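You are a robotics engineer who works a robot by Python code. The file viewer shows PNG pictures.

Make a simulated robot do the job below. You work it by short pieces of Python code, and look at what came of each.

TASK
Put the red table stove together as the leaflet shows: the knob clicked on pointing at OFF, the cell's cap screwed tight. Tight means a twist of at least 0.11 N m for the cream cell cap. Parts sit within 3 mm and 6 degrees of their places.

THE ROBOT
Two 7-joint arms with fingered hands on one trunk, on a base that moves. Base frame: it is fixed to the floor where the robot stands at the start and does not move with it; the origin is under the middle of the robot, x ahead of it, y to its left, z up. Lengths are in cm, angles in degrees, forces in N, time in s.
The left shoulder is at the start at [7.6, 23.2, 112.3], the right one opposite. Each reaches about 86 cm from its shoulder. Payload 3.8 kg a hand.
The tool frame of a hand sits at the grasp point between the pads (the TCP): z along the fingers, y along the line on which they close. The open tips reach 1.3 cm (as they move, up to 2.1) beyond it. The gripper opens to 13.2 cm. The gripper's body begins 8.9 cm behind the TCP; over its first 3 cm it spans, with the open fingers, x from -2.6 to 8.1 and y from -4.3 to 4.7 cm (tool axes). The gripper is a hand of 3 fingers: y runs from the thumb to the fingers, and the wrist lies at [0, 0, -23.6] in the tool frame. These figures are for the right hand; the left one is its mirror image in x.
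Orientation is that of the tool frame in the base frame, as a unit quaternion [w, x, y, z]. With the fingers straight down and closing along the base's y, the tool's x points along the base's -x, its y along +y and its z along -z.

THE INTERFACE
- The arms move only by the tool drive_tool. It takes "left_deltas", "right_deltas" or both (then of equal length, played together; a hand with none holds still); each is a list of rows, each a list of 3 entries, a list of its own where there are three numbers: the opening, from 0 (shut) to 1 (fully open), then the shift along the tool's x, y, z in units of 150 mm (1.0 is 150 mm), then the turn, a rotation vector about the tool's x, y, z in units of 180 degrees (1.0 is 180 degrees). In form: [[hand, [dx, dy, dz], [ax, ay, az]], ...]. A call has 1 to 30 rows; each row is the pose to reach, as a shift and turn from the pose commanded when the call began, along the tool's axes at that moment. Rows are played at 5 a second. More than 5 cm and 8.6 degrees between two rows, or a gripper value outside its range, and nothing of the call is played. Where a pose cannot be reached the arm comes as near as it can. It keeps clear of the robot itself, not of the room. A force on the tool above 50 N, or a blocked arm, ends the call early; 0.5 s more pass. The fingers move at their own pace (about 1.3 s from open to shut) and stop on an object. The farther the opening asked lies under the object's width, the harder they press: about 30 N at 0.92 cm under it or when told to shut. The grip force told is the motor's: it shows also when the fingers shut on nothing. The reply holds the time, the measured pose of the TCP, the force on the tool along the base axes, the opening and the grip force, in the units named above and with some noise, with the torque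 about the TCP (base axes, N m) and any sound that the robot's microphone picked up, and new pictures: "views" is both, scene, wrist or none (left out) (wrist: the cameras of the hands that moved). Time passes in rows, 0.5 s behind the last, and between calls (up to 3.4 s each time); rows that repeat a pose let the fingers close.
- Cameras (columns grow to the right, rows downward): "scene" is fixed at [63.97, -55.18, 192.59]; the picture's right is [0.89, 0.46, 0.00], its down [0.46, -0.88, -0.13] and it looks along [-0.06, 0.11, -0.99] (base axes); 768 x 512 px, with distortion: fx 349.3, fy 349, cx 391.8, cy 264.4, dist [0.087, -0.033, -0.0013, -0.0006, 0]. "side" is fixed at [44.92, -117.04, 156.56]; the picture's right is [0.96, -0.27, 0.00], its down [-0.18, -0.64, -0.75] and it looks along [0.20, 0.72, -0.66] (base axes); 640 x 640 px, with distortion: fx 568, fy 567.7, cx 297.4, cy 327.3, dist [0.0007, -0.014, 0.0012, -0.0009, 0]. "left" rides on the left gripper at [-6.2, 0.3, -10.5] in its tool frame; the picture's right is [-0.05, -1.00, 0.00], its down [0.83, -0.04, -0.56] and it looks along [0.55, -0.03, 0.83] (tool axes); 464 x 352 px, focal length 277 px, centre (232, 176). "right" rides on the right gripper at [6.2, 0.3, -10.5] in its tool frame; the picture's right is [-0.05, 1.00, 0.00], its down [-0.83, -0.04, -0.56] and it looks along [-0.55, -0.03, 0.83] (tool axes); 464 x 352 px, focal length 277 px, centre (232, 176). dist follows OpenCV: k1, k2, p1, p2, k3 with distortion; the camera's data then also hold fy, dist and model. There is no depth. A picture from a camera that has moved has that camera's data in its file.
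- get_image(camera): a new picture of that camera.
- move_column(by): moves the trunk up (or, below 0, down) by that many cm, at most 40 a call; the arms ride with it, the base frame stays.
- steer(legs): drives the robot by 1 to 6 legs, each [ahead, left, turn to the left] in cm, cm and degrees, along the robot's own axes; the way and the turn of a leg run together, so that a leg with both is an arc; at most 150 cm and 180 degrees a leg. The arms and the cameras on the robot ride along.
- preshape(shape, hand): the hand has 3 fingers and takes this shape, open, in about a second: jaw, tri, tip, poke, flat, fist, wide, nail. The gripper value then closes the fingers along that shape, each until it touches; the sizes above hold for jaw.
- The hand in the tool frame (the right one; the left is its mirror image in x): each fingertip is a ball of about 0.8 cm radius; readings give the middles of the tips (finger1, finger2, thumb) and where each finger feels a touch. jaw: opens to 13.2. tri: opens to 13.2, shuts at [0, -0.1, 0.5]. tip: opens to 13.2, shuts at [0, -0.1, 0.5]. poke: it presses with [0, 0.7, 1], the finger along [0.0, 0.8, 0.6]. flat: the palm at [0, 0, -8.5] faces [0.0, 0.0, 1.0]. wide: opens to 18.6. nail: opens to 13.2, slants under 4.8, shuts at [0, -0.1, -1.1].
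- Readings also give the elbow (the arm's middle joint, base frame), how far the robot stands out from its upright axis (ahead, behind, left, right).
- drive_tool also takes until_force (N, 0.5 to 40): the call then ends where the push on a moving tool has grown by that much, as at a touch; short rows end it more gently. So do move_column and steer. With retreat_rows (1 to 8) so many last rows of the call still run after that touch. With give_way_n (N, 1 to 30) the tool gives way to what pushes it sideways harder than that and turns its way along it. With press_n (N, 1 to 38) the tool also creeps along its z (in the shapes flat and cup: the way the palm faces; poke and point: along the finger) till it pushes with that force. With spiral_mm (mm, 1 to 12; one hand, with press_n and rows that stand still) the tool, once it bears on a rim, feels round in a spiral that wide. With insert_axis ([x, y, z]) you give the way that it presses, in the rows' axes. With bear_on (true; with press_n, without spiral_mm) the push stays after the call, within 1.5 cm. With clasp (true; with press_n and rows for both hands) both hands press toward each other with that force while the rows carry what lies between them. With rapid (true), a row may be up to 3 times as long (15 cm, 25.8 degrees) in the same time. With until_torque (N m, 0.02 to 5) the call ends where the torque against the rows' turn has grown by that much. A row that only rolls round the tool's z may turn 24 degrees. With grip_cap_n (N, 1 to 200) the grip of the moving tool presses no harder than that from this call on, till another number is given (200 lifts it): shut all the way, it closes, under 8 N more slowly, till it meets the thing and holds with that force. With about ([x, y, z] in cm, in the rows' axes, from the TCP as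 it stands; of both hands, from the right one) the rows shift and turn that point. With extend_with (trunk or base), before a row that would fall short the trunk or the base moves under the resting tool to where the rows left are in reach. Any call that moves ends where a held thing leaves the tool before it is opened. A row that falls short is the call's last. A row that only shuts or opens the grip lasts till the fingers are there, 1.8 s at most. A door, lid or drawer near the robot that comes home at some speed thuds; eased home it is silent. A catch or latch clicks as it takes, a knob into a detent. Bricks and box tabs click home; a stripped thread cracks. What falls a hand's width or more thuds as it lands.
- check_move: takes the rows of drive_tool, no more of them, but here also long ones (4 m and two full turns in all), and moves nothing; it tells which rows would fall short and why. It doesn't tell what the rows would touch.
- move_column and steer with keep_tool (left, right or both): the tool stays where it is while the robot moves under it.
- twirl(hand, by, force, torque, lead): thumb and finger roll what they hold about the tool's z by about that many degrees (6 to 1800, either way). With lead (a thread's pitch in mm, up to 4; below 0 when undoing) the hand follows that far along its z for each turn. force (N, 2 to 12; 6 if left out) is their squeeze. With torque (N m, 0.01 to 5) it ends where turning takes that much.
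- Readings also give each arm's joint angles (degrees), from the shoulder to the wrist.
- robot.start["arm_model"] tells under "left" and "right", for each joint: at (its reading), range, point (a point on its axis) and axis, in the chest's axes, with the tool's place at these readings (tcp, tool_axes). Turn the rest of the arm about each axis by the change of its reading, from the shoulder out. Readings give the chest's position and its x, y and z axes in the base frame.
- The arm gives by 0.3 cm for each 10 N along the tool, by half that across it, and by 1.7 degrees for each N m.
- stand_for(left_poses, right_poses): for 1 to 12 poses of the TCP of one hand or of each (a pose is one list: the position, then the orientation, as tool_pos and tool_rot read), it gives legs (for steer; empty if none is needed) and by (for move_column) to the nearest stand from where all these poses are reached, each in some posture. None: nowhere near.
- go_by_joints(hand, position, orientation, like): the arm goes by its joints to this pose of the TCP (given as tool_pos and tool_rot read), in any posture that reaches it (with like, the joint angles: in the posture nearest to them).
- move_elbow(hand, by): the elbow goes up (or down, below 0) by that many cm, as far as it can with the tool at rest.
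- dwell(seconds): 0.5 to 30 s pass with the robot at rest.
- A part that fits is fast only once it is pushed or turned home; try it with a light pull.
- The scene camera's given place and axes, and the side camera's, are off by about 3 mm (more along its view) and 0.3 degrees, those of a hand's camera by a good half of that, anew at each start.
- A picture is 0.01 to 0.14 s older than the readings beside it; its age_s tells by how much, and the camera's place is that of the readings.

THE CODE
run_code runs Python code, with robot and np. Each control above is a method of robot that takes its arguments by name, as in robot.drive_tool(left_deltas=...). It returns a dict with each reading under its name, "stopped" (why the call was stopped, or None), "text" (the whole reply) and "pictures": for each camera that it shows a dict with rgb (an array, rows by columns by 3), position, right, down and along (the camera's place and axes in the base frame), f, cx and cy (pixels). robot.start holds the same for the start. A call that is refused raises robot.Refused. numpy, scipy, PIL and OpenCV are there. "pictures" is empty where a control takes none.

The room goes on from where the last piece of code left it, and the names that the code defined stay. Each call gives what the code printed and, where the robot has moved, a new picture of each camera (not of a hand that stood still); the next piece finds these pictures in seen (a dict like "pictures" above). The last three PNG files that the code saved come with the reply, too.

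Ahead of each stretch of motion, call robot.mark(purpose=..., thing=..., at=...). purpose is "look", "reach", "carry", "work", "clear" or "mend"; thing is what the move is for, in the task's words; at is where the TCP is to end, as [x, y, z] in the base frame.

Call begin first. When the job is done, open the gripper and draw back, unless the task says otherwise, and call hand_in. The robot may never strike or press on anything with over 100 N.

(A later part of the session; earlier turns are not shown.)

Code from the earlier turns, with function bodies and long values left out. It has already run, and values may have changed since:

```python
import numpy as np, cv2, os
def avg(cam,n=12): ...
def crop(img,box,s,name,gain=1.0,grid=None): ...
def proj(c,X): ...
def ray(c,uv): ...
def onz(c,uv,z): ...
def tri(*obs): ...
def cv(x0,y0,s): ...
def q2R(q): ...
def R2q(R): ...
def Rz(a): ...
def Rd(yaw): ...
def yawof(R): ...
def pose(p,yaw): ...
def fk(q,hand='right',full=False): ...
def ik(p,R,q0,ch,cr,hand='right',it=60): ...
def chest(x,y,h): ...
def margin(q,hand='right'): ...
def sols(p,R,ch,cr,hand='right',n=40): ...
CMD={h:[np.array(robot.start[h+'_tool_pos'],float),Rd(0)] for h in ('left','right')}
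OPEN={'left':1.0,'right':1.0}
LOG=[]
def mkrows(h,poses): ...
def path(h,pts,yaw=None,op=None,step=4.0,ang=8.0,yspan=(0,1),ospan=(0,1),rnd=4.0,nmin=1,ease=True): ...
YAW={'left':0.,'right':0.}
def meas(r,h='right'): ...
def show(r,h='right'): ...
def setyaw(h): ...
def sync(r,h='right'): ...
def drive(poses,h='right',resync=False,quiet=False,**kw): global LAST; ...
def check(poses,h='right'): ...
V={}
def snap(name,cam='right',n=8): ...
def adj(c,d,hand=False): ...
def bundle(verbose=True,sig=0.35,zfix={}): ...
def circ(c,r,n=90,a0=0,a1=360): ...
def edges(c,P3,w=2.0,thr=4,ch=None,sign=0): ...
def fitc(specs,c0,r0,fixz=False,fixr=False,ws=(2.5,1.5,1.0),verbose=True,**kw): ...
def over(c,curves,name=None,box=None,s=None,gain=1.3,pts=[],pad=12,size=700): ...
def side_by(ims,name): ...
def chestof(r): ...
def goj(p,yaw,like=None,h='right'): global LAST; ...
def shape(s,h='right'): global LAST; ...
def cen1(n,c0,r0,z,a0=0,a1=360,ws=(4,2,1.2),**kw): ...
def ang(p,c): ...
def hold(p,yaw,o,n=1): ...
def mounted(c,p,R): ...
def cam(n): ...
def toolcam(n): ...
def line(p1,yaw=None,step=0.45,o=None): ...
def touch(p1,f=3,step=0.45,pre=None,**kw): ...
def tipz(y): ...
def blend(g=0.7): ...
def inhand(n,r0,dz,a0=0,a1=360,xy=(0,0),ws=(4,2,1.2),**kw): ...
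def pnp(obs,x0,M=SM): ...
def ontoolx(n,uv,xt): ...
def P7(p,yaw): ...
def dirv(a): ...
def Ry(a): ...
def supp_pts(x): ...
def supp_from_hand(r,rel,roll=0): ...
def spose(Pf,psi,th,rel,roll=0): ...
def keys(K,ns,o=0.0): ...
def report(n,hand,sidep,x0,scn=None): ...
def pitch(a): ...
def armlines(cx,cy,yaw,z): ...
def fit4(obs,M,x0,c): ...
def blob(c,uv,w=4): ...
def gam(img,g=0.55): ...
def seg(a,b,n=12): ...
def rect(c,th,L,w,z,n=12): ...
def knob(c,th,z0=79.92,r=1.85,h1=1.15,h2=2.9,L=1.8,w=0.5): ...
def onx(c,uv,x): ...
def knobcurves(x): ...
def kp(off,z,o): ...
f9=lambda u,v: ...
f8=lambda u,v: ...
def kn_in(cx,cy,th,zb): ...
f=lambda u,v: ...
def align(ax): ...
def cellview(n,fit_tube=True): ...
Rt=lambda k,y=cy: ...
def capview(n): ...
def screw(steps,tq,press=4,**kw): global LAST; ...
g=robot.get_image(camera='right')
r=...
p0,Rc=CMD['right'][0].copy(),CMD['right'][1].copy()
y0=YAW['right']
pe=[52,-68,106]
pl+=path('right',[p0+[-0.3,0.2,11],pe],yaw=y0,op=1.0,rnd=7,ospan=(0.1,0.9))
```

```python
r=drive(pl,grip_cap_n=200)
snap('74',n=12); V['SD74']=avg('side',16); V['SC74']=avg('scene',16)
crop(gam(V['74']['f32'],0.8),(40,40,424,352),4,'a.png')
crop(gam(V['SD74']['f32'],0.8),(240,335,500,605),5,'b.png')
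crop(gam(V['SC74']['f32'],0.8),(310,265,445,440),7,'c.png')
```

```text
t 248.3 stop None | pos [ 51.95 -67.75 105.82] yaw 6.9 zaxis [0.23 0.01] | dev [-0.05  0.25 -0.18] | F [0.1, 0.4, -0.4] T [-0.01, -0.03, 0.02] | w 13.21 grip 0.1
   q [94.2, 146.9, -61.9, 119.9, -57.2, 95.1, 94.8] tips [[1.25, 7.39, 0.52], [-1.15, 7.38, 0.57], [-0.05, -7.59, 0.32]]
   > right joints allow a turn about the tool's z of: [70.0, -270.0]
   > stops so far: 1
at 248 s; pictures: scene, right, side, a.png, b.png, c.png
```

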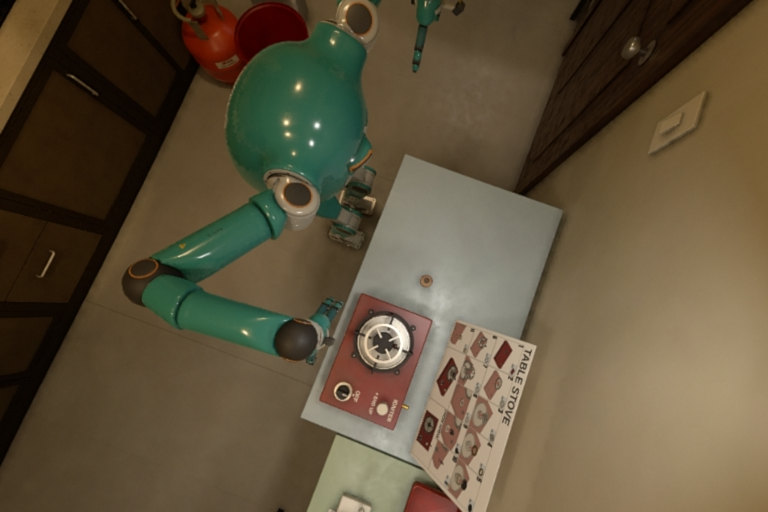

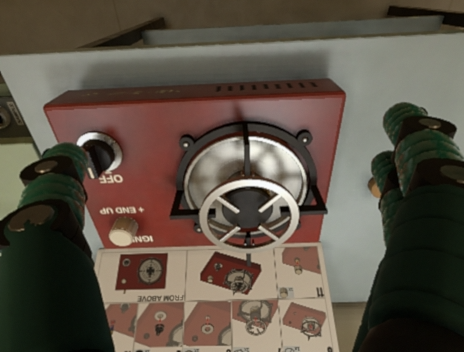

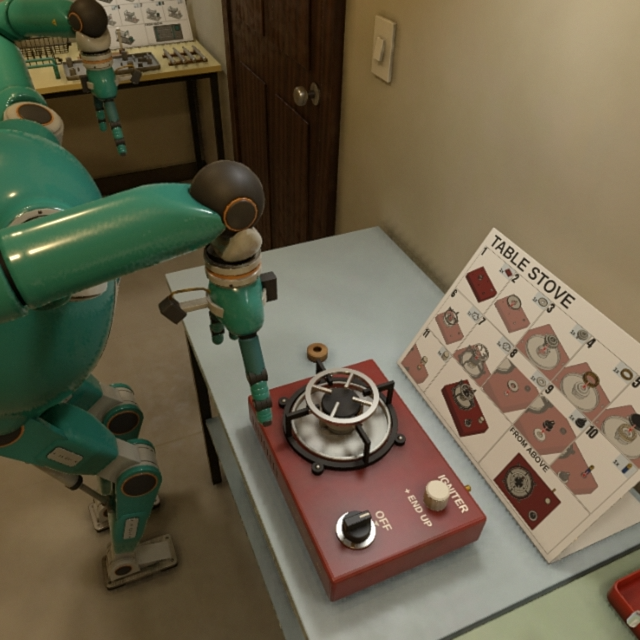

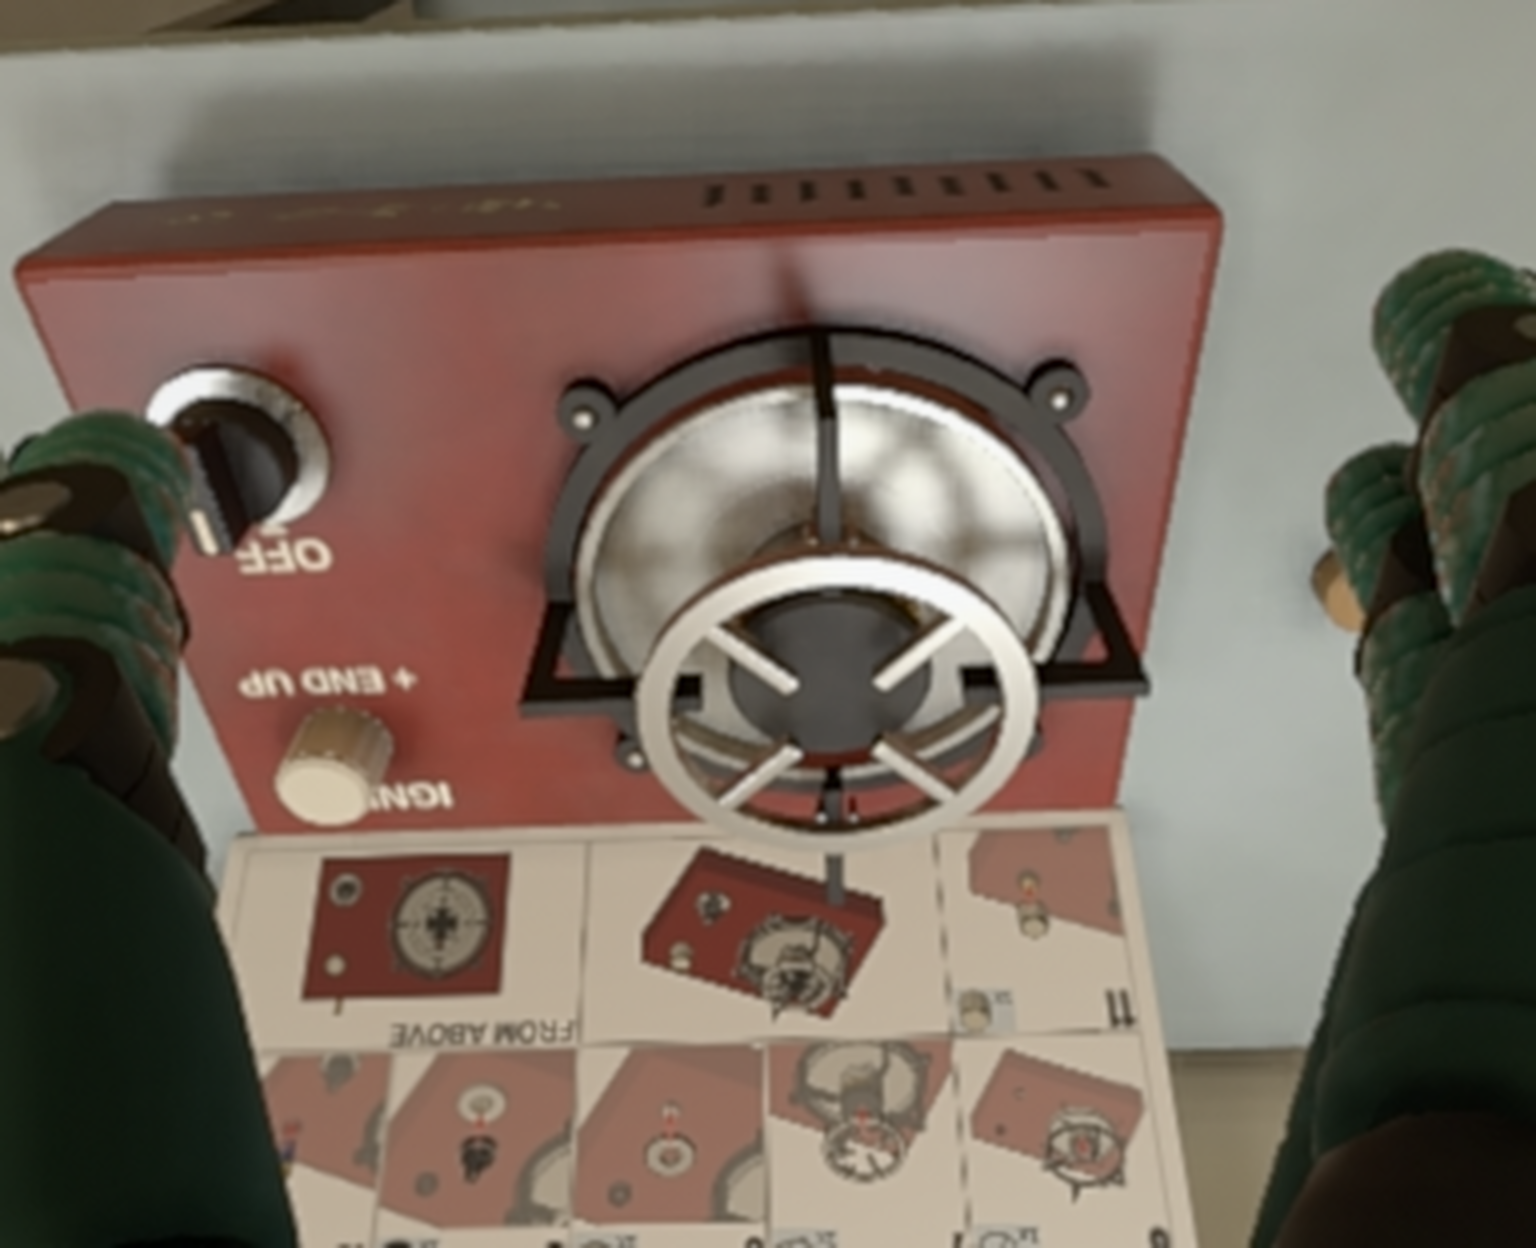

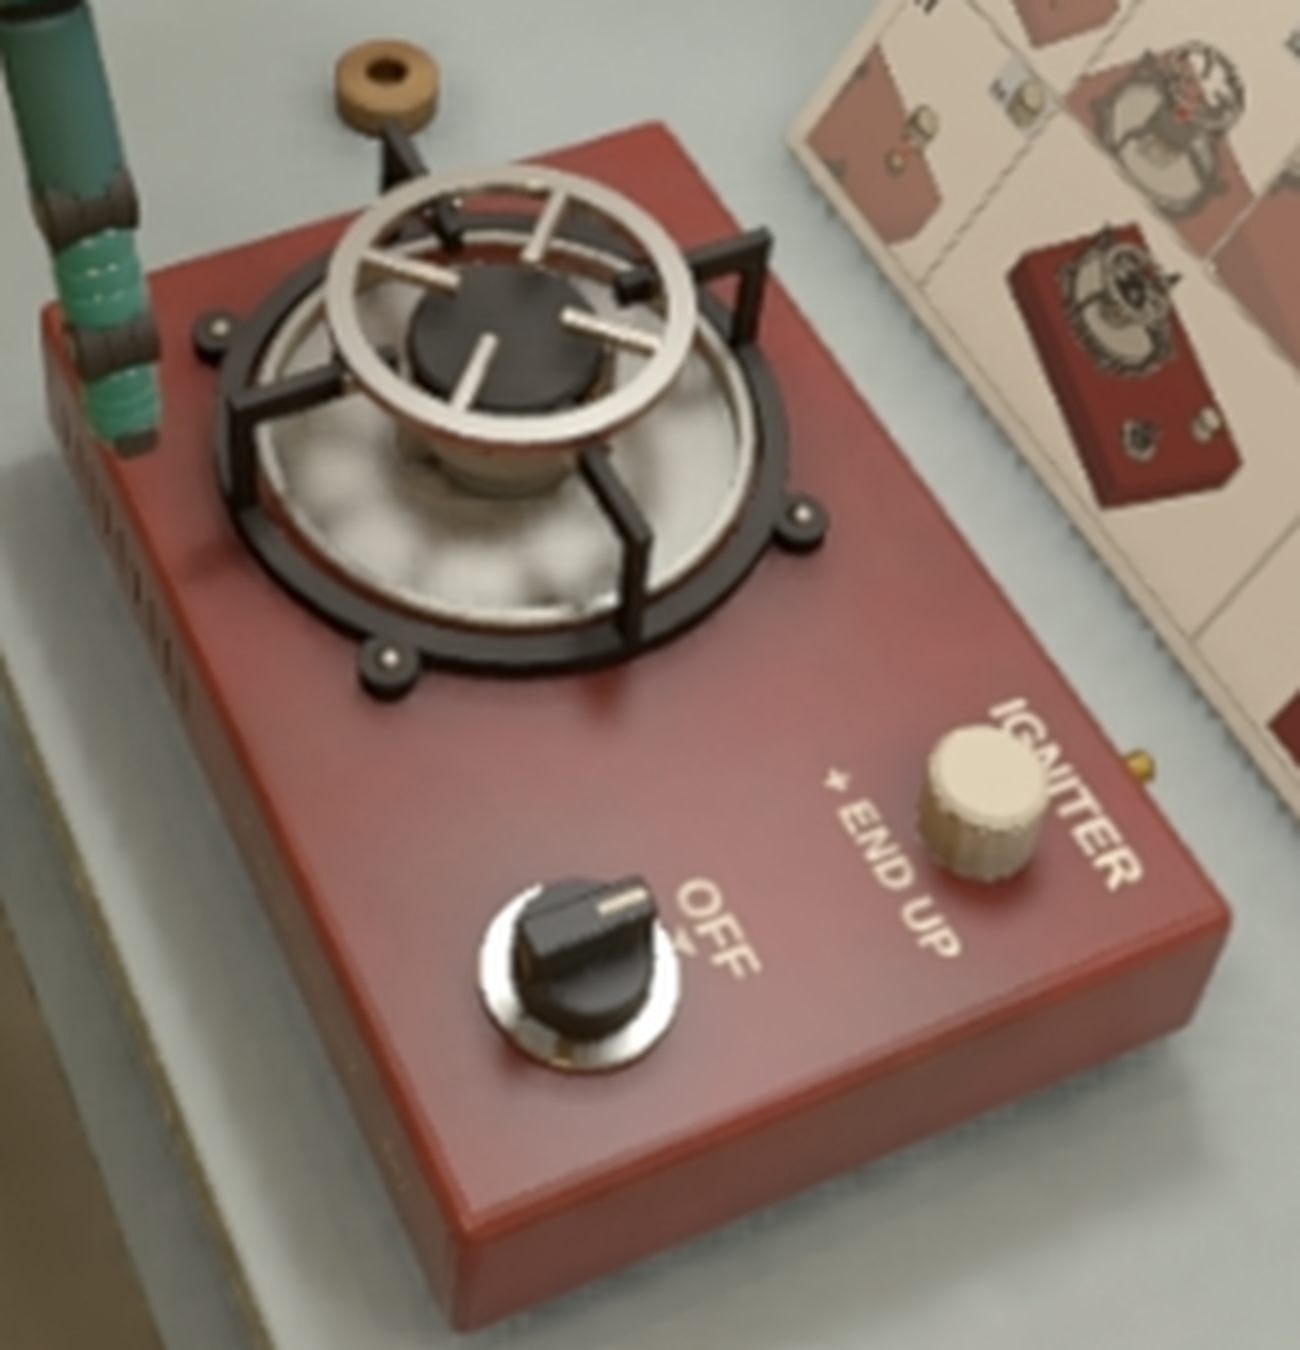

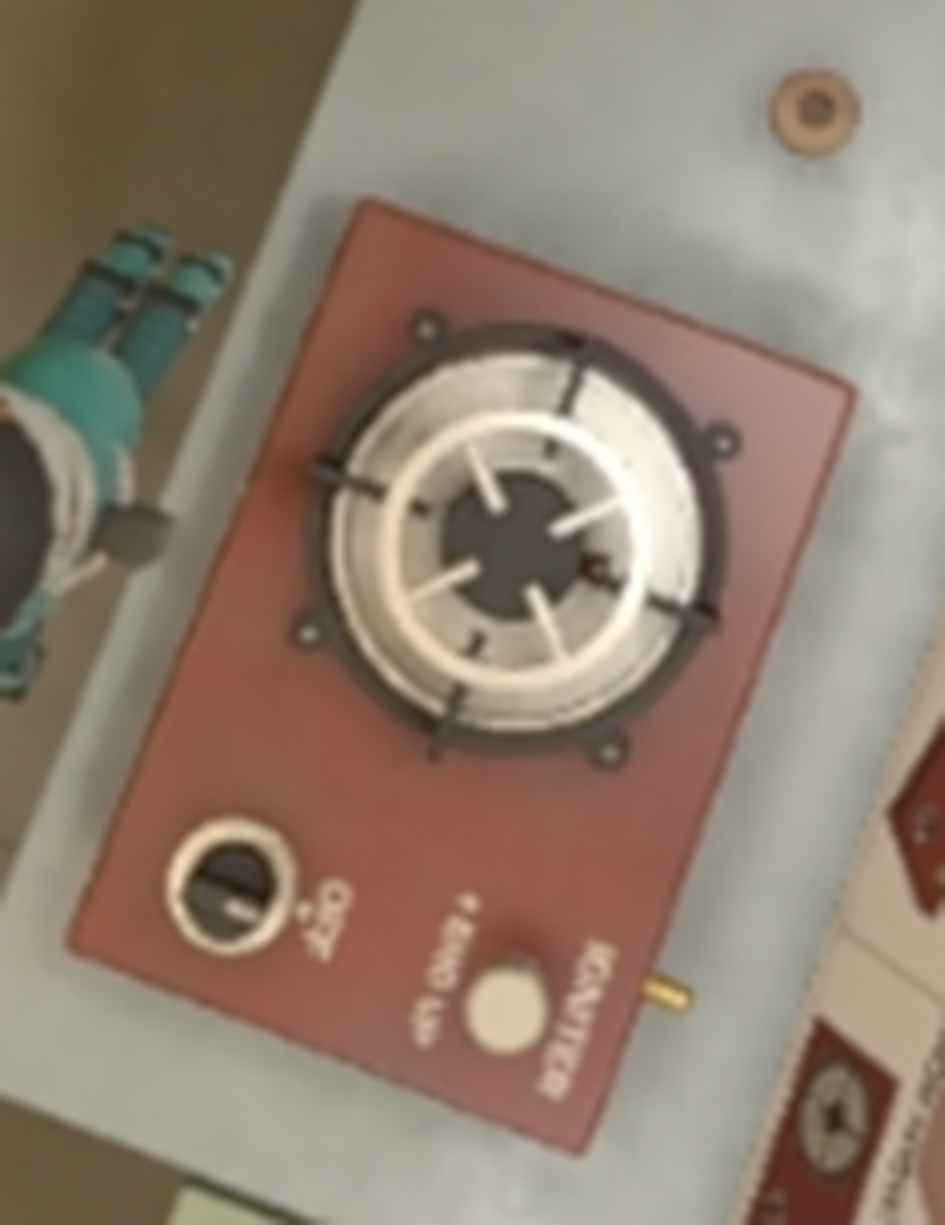

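```python
c=cam('74'); s=cam('SD74'); sc=cam('SC74')
B=np.array([66.42,-64.92])
ring=fitc([(c,0,360),(s,0,360),(sc,0,360)],np.r_[B,93.9],5.3,ws=(3,2,1.2))
blk=fitc([(c,-60,60),(s,0,360),(sc,0,360)],np.r_[B,91.3],3.0,ws=(3,2,1.2))
sup=fitc([(c,100,260),(s,150,340),(sc,0,360)],np.r_[B,88.0],8.8,ws=(2,1.2))
tray=fitc([(c,100,260),(s,150,340),(sc,0,360)],np.r_[B,88.2],7.6,ws=(2,1.2))
k6=cam('56'); f=lambda u,v:(160+u/5-0.5,20+v/5-0.5)
P=[onz(k6,f(*q),90.7) for q in [(311,380),(410,376),(421,662),(329,666)]]
A=[onz(k6,f(*q),87.35) for q in [(307,164),(389,159)]]
print('knob dir',ang((P[0]+P[1])/2,(P[2]+P[3])/2)[0],'OFF dir',ang((A[0]+A[1])/2,np.mean(P,0))[0])
ims=[over(k,[circ(x[:3],x[3]) for x in (ring,blk,sup,tray)],gain=1.1,size=620) for k in (c,s,sc)]
side_by(ims,'a.png')
d=np.abs(V['SC74']['f32']-V['SC']['f32']).mean(2)
side_by([crop(V['SC']['rgb'],(290,140,570,512),2,'t.png'),crop(V['SC74']['rgb'],(290,140,570,512),2,'t.png'),crop(np.repeat(np.clip(d*4,0,255)[...,None],3,2).astype(np.uint8),(290,140,570,512),2,'t.png')],'b.png')
crop(np.ascontiguousarray(V['73']['rgb'][225:335,150:290][::-1,::-1]),(0,0,140,110),8,'c.png',gain=1.5);
```

```text
circle [ 66.45 -64.83  93.98   5.4 ] n 258 med 0.17
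circle [ 66.39 -65.01  91.18   3.01] n 125 med 0.17
circle [ 66.43 -64.96  87.88   8.86] n 158 med 0.2
circle [ 66.48 -65.03  88.87   7.57] n 173 med 0.17
knob dir 5.919199538734805 OFF dir 7.07765329356656
at 248 s; pictures: t.png, b.png, c.png
```

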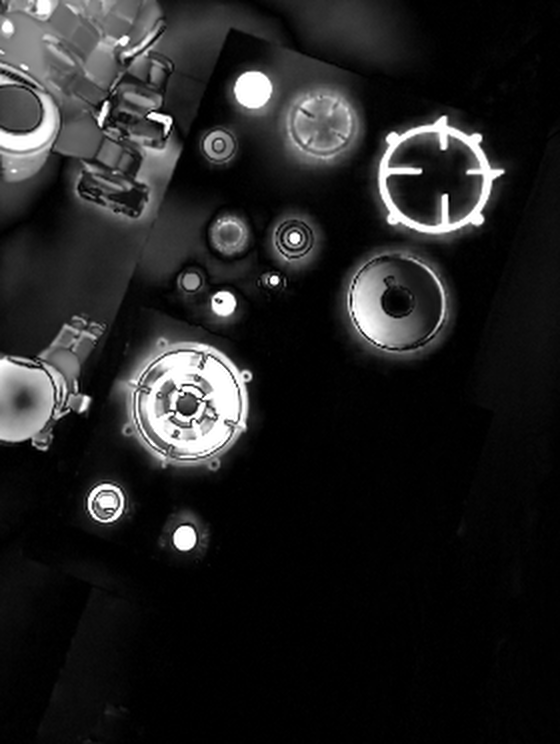

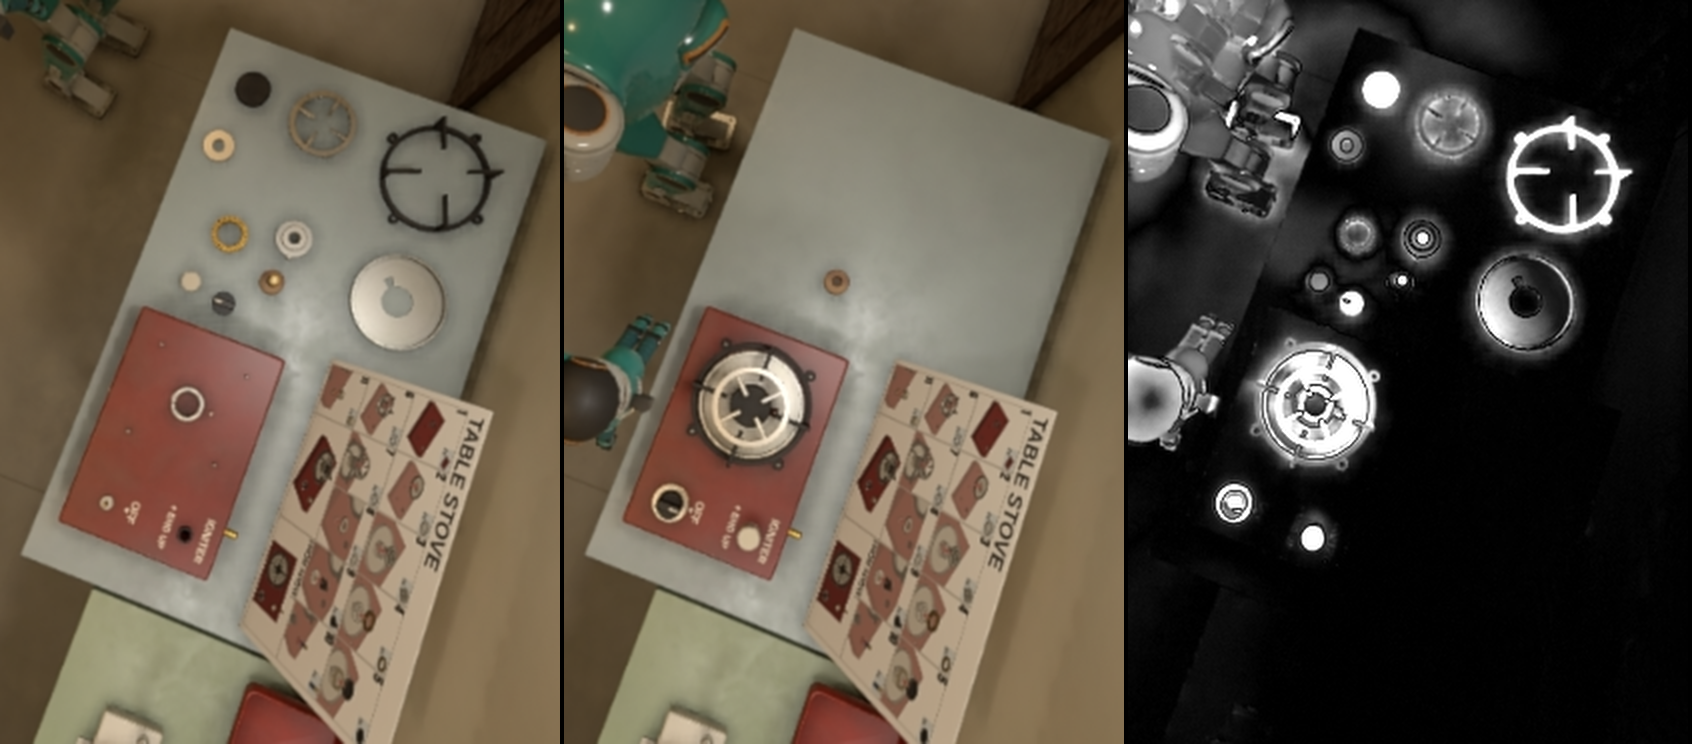

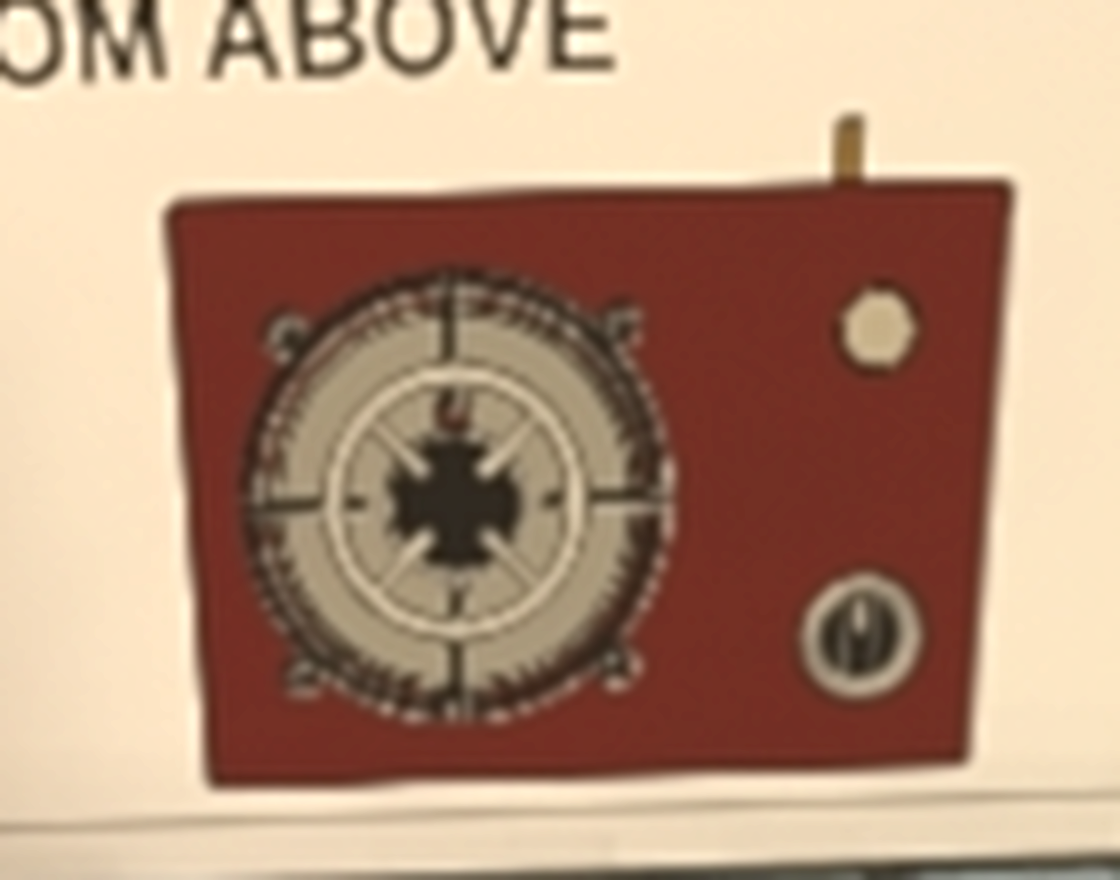

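Request:
hand_in()

```text
Handed in.
```

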